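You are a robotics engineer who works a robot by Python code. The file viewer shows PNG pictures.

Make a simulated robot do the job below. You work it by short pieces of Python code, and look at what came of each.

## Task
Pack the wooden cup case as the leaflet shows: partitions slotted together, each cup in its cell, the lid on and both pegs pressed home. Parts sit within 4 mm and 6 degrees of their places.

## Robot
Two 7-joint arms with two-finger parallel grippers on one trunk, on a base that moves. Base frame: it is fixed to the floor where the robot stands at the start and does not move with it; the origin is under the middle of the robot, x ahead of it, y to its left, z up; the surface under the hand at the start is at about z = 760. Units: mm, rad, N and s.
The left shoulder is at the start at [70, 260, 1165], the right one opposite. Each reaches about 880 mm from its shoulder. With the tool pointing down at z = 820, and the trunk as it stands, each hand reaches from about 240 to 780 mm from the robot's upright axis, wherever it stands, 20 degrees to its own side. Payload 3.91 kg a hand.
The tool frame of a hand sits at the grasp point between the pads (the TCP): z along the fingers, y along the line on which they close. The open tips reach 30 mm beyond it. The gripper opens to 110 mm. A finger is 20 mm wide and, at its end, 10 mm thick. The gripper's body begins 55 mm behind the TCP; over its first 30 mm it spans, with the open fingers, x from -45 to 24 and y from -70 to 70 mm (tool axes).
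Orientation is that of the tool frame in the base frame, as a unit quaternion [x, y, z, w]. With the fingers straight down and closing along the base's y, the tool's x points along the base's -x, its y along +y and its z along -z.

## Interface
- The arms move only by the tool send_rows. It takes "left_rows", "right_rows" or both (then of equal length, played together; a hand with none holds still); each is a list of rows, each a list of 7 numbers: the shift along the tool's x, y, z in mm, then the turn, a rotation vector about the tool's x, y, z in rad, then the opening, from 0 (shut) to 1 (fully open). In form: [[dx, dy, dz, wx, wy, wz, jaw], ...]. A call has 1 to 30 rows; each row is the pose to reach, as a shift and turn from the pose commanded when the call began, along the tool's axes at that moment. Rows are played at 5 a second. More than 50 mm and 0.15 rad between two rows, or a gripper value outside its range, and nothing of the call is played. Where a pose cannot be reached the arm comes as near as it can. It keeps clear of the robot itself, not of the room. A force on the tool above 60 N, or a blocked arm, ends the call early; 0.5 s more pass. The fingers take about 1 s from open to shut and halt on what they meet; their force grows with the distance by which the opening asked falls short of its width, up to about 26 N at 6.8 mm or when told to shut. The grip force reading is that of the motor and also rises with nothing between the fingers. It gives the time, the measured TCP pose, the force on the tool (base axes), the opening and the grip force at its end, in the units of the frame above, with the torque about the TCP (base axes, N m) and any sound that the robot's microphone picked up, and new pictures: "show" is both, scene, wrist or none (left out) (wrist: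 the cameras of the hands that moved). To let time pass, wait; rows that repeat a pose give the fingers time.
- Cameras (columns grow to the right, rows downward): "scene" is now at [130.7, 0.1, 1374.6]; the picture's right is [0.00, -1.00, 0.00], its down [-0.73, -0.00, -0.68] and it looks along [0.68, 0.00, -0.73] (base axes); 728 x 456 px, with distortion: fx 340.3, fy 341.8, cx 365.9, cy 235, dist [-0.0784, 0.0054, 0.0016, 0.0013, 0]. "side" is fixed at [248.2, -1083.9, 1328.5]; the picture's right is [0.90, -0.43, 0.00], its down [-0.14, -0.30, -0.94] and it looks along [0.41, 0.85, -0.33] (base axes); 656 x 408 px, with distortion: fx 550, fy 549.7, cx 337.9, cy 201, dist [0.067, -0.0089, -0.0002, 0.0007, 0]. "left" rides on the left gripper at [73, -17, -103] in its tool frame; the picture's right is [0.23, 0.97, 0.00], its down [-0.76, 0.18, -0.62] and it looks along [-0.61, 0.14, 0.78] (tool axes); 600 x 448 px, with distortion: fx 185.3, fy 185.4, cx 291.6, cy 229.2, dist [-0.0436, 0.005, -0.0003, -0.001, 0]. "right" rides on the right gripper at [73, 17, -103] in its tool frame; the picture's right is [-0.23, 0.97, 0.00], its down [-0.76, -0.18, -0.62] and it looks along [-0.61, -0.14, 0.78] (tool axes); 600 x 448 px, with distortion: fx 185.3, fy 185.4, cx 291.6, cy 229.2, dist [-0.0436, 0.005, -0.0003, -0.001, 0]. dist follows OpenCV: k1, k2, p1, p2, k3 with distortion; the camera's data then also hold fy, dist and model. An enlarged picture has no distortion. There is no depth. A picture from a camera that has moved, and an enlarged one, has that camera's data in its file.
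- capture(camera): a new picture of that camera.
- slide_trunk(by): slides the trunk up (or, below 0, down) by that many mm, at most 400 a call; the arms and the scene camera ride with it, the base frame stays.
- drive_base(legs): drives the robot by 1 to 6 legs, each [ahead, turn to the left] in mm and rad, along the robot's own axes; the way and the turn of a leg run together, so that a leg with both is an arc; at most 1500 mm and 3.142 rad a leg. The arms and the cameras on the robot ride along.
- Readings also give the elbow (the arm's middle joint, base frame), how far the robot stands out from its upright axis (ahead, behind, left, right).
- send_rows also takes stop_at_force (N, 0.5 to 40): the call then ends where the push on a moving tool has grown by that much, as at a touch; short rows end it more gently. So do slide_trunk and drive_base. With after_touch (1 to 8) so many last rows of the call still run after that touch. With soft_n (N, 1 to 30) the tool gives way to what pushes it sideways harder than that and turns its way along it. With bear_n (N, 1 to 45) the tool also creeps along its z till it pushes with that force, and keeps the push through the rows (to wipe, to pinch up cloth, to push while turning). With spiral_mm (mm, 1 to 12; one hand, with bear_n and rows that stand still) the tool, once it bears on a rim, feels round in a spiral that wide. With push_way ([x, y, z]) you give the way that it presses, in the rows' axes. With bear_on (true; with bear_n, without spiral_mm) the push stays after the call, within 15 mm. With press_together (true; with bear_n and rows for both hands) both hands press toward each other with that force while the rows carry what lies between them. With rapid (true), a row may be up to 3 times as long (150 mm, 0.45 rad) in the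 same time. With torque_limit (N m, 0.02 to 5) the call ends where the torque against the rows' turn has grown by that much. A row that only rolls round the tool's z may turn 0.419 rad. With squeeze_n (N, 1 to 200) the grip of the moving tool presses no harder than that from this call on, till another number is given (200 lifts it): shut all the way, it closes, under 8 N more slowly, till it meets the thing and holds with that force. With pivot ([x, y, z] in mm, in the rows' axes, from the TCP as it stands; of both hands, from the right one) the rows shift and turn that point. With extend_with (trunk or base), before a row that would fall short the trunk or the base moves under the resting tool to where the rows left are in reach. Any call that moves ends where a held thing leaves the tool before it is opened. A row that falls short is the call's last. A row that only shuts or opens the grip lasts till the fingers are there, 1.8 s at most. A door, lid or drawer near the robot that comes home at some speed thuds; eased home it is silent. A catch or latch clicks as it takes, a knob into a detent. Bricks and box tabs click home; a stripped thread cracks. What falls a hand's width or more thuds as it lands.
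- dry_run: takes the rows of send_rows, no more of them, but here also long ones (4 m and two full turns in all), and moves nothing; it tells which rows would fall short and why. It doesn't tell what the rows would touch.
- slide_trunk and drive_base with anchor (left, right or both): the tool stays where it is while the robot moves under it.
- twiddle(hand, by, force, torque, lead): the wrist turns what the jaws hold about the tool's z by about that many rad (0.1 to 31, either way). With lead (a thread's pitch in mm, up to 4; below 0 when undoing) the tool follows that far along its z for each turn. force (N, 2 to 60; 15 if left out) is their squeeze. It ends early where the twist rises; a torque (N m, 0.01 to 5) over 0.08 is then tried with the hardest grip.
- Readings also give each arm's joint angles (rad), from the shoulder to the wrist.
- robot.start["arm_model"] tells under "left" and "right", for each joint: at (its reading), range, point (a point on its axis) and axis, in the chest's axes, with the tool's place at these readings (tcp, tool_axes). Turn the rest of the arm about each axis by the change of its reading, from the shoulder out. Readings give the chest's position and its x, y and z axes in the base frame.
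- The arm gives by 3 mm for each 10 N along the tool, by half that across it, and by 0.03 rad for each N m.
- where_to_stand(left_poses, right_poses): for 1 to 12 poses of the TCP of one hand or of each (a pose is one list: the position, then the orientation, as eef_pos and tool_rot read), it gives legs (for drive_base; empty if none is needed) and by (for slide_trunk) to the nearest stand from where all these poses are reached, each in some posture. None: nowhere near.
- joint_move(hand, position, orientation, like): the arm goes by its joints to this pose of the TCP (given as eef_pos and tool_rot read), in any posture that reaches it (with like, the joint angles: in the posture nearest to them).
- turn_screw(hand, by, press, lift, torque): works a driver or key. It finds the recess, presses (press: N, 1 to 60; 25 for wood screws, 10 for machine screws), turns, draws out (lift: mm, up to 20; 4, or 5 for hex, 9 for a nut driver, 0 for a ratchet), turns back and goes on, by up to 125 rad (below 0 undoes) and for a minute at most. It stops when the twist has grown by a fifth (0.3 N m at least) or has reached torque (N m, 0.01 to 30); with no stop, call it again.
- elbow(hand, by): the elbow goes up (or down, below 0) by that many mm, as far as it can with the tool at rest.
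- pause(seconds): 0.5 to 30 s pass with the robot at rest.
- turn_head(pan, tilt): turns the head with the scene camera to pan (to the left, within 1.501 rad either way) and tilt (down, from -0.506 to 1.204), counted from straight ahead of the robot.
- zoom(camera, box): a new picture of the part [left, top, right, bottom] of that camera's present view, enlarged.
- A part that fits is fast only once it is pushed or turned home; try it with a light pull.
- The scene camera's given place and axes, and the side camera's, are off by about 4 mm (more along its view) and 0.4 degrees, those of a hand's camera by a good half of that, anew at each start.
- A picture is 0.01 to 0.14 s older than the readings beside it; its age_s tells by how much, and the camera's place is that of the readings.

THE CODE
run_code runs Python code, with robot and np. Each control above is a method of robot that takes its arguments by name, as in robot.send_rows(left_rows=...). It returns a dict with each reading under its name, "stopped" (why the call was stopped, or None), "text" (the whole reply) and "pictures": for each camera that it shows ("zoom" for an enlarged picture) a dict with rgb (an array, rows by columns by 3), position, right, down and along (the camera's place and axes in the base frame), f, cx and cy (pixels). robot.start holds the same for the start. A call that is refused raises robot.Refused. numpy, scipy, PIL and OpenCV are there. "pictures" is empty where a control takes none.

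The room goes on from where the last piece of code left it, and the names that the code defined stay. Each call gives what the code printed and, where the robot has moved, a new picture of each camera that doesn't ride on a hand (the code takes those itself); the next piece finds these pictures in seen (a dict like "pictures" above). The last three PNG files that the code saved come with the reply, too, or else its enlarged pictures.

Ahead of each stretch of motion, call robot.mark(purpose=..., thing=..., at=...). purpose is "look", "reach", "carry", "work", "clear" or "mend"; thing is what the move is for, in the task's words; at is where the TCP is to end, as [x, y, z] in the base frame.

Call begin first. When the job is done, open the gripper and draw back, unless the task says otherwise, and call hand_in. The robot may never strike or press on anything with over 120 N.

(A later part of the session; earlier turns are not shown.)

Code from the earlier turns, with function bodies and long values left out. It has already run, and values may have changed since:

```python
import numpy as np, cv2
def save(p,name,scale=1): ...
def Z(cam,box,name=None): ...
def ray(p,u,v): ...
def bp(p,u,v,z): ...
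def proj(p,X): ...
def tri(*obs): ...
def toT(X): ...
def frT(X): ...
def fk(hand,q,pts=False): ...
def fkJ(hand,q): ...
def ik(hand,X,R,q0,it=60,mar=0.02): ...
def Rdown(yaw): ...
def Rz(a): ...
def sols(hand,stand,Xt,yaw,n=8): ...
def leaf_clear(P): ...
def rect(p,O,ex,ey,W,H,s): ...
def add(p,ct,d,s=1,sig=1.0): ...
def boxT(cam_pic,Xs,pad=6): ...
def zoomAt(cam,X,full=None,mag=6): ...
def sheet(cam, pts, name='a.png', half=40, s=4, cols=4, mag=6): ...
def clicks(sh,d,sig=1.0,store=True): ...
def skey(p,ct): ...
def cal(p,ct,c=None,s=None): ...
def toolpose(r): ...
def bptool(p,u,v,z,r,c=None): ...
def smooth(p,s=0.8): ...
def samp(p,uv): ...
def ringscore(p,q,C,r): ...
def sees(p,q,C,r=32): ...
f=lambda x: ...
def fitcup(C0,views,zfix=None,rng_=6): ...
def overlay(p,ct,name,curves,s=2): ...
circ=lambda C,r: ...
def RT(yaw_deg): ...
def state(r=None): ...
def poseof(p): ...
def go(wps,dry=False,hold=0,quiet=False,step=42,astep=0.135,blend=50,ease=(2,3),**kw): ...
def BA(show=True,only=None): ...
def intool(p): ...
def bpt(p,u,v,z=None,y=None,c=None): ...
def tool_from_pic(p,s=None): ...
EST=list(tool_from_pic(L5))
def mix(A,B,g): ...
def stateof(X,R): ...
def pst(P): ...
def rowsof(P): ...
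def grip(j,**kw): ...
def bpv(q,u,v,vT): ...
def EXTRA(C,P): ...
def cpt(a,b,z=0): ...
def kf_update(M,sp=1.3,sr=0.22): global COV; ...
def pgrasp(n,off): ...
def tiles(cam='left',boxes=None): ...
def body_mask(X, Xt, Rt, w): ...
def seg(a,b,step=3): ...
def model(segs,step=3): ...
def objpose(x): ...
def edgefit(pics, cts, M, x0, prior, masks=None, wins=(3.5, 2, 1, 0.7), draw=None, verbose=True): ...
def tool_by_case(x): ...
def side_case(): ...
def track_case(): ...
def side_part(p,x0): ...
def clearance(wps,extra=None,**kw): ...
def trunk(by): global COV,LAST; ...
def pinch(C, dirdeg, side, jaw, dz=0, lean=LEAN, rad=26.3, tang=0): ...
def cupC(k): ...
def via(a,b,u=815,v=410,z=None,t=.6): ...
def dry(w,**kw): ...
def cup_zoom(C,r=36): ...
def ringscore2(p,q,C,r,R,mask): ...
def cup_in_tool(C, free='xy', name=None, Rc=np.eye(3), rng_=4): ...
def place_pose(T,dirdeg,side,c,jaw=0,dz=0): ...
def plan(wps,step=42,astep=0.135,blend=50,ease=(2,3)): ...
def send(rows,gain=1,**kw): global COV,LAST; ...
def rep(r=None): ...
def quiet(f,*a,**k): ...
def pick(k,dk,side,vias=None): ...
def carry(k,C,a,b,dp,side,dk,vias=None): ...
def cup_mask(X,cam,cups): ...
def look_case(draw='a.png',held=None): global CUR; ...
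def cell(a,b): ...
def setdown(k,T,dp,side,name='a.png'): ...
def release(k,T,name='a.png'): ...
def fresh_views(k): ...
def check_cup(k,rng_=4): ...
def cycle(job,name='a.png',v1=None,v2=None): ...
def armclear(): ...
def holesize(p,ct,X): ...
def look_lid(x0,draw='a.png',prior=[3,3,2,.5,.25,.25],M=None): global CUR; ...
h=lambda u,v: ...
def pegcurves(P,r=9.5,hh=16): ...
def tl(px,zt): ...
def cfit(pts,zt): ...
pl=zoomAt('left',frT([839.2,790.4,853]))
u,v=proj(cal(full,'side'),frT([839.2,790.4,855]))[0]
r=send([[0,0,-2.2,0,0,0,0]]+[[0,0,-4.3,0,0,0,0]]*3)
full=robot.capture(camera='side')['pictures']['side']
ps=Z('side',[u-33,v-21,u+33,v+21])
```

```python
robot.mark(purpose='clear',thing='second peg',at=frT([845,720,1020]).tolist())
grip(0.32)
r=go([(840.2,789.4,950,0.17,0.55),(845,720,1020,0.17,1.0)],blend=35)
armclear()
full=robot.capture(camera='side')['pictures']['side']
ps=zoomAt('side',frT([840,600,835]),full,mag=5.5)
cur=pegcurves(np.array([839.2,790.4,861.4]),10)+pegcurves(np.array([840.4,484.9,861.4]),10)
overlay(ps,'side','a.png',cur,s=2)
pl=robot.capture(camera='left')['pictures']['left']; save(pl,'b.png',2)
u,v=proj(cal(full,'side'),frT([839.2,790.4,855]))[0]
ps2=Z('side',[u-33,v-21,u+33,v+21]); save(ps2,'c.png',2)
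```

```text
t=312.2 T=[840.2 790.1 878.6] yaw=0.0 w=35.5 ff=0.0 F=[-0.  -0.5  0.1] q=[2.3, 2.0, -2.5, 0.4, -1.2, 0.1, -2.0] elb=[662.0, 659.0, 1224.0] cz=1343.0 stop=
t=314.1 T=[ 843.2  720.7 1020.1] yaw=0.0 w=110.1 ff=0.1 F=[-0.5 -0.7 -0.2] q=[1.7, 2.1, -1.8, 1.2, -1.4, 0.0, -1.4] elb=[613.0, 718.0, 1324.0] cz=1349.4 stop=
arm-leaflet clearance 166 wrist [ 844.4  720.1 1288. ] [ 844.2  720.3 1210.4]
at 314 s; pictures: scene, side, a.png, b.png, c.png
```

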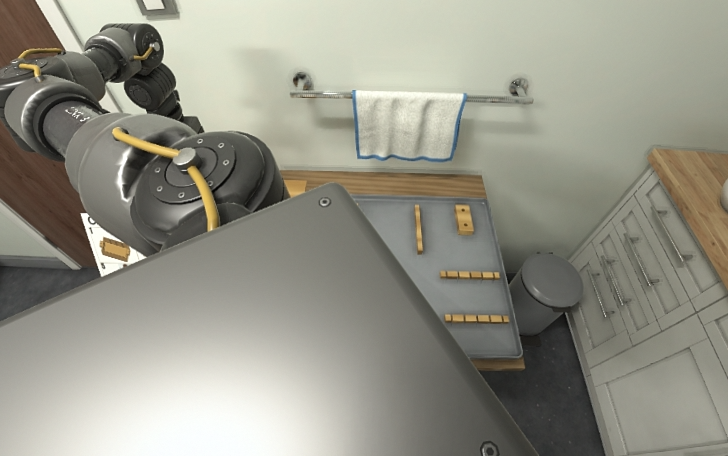

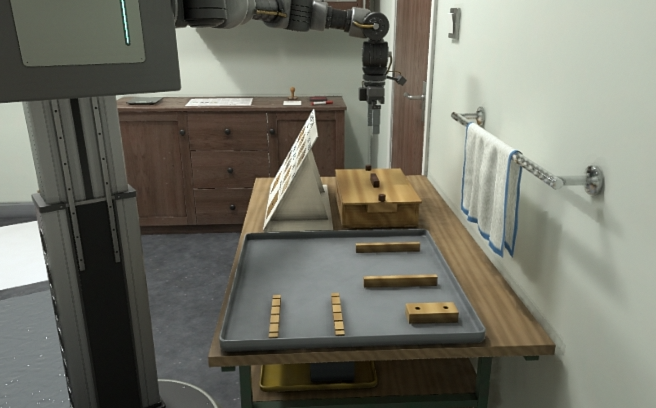

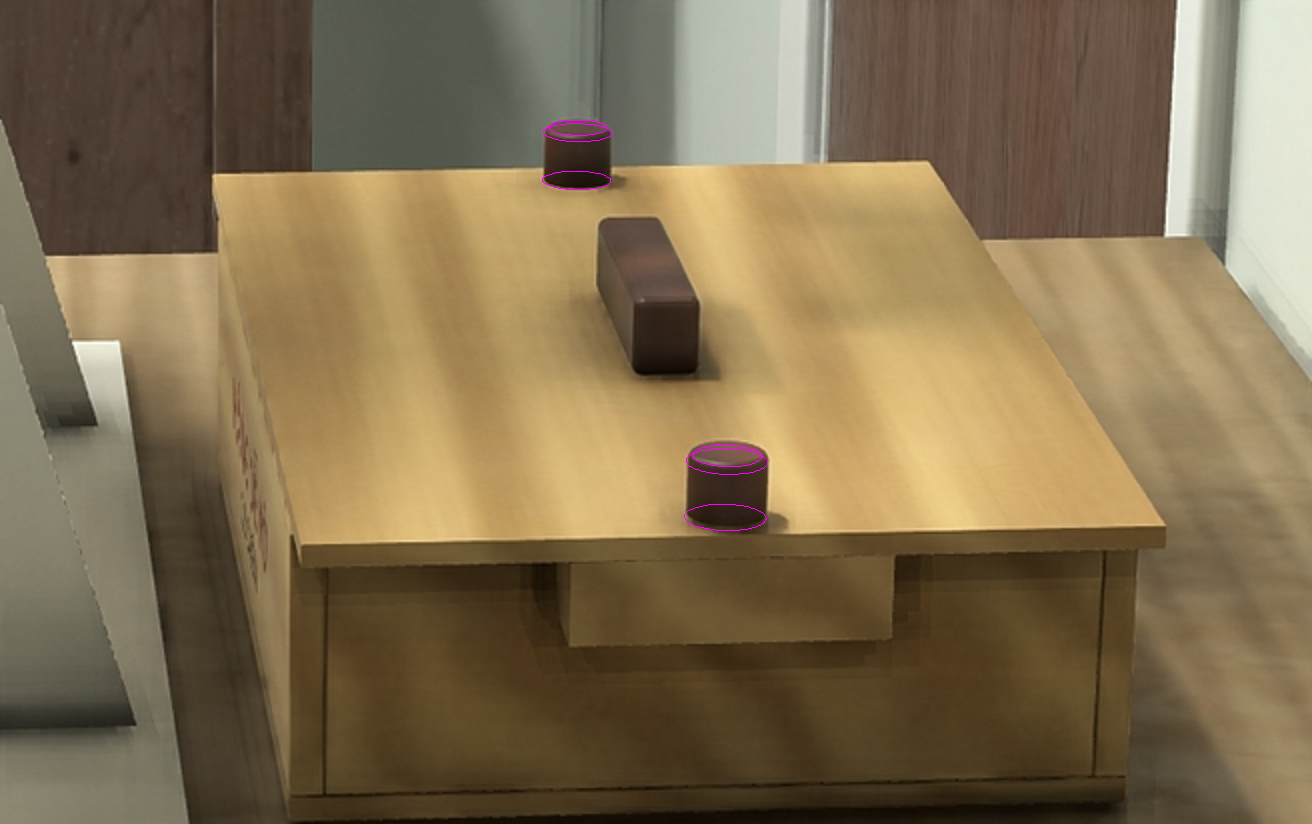

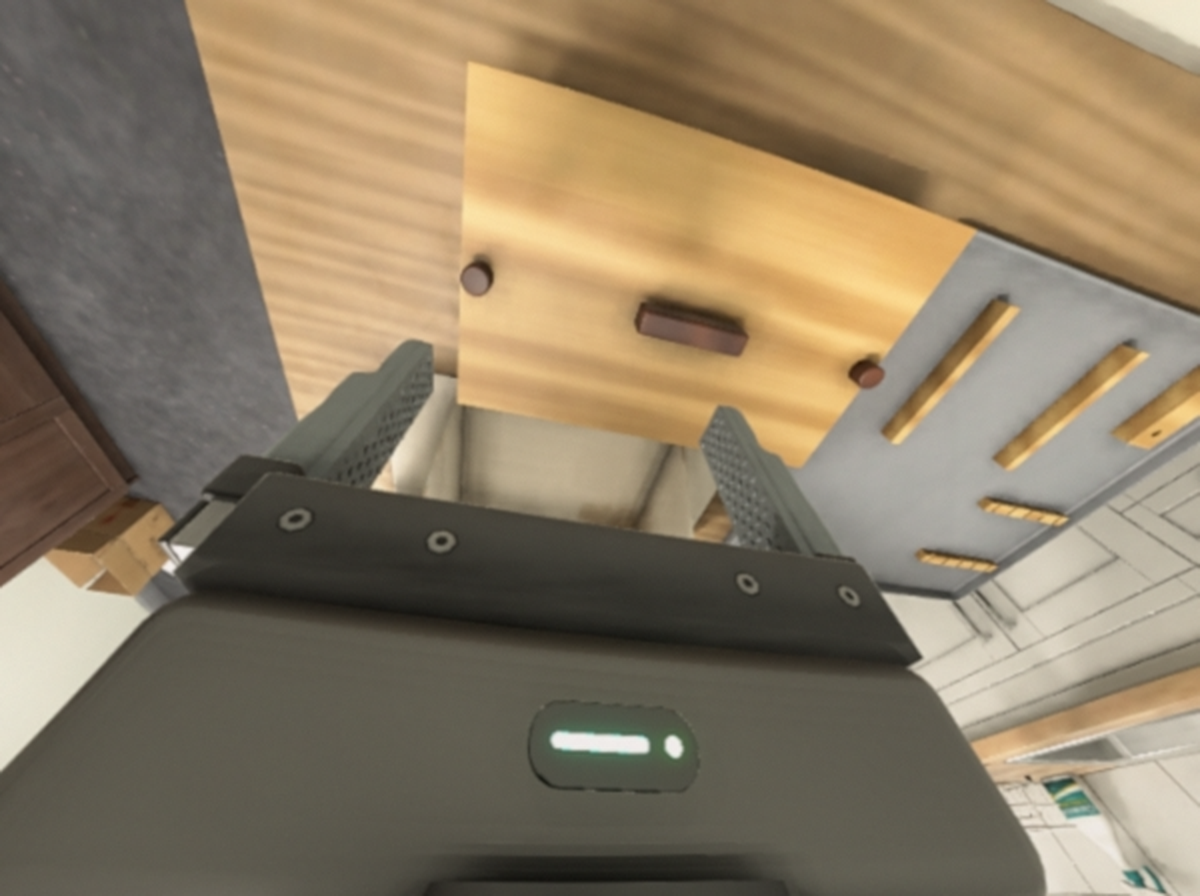

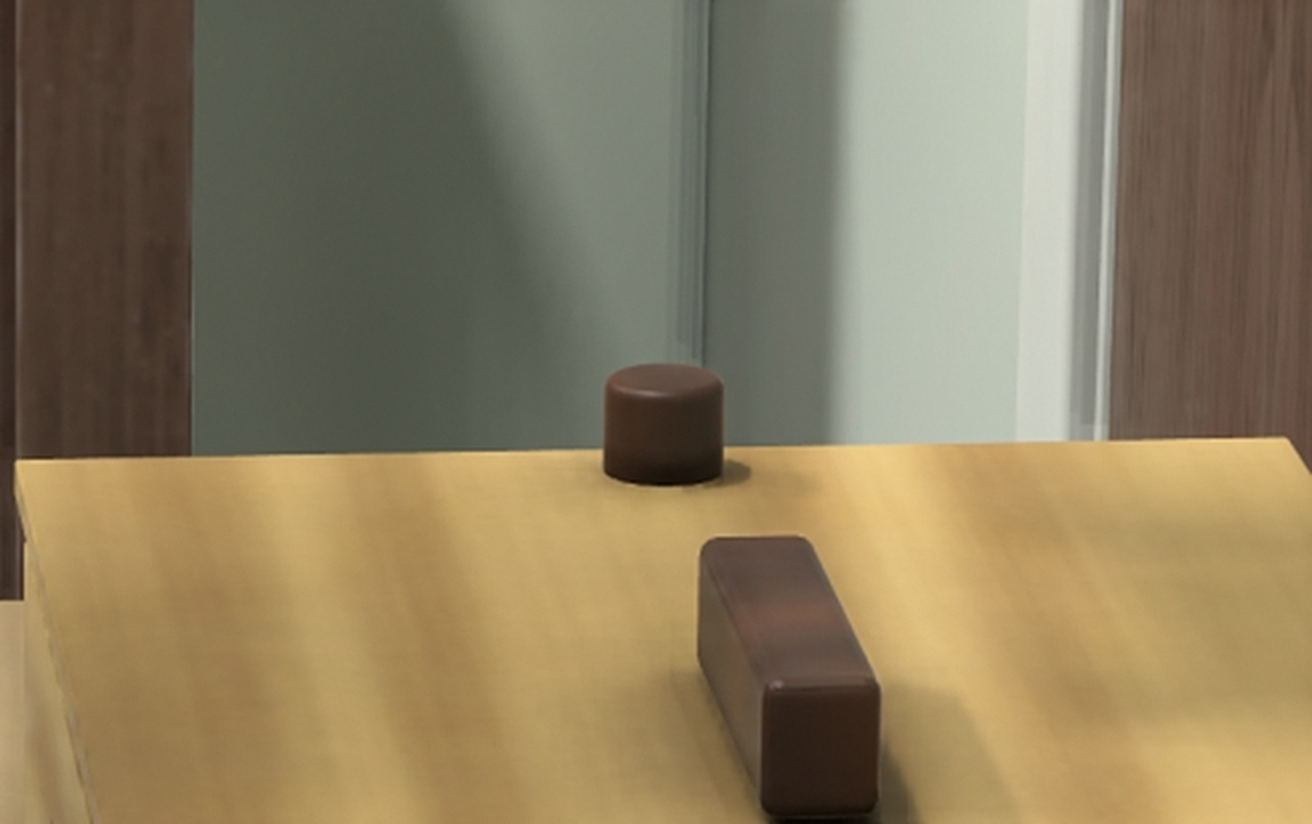

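Request:
hand_in()

```text
Handed in.
```

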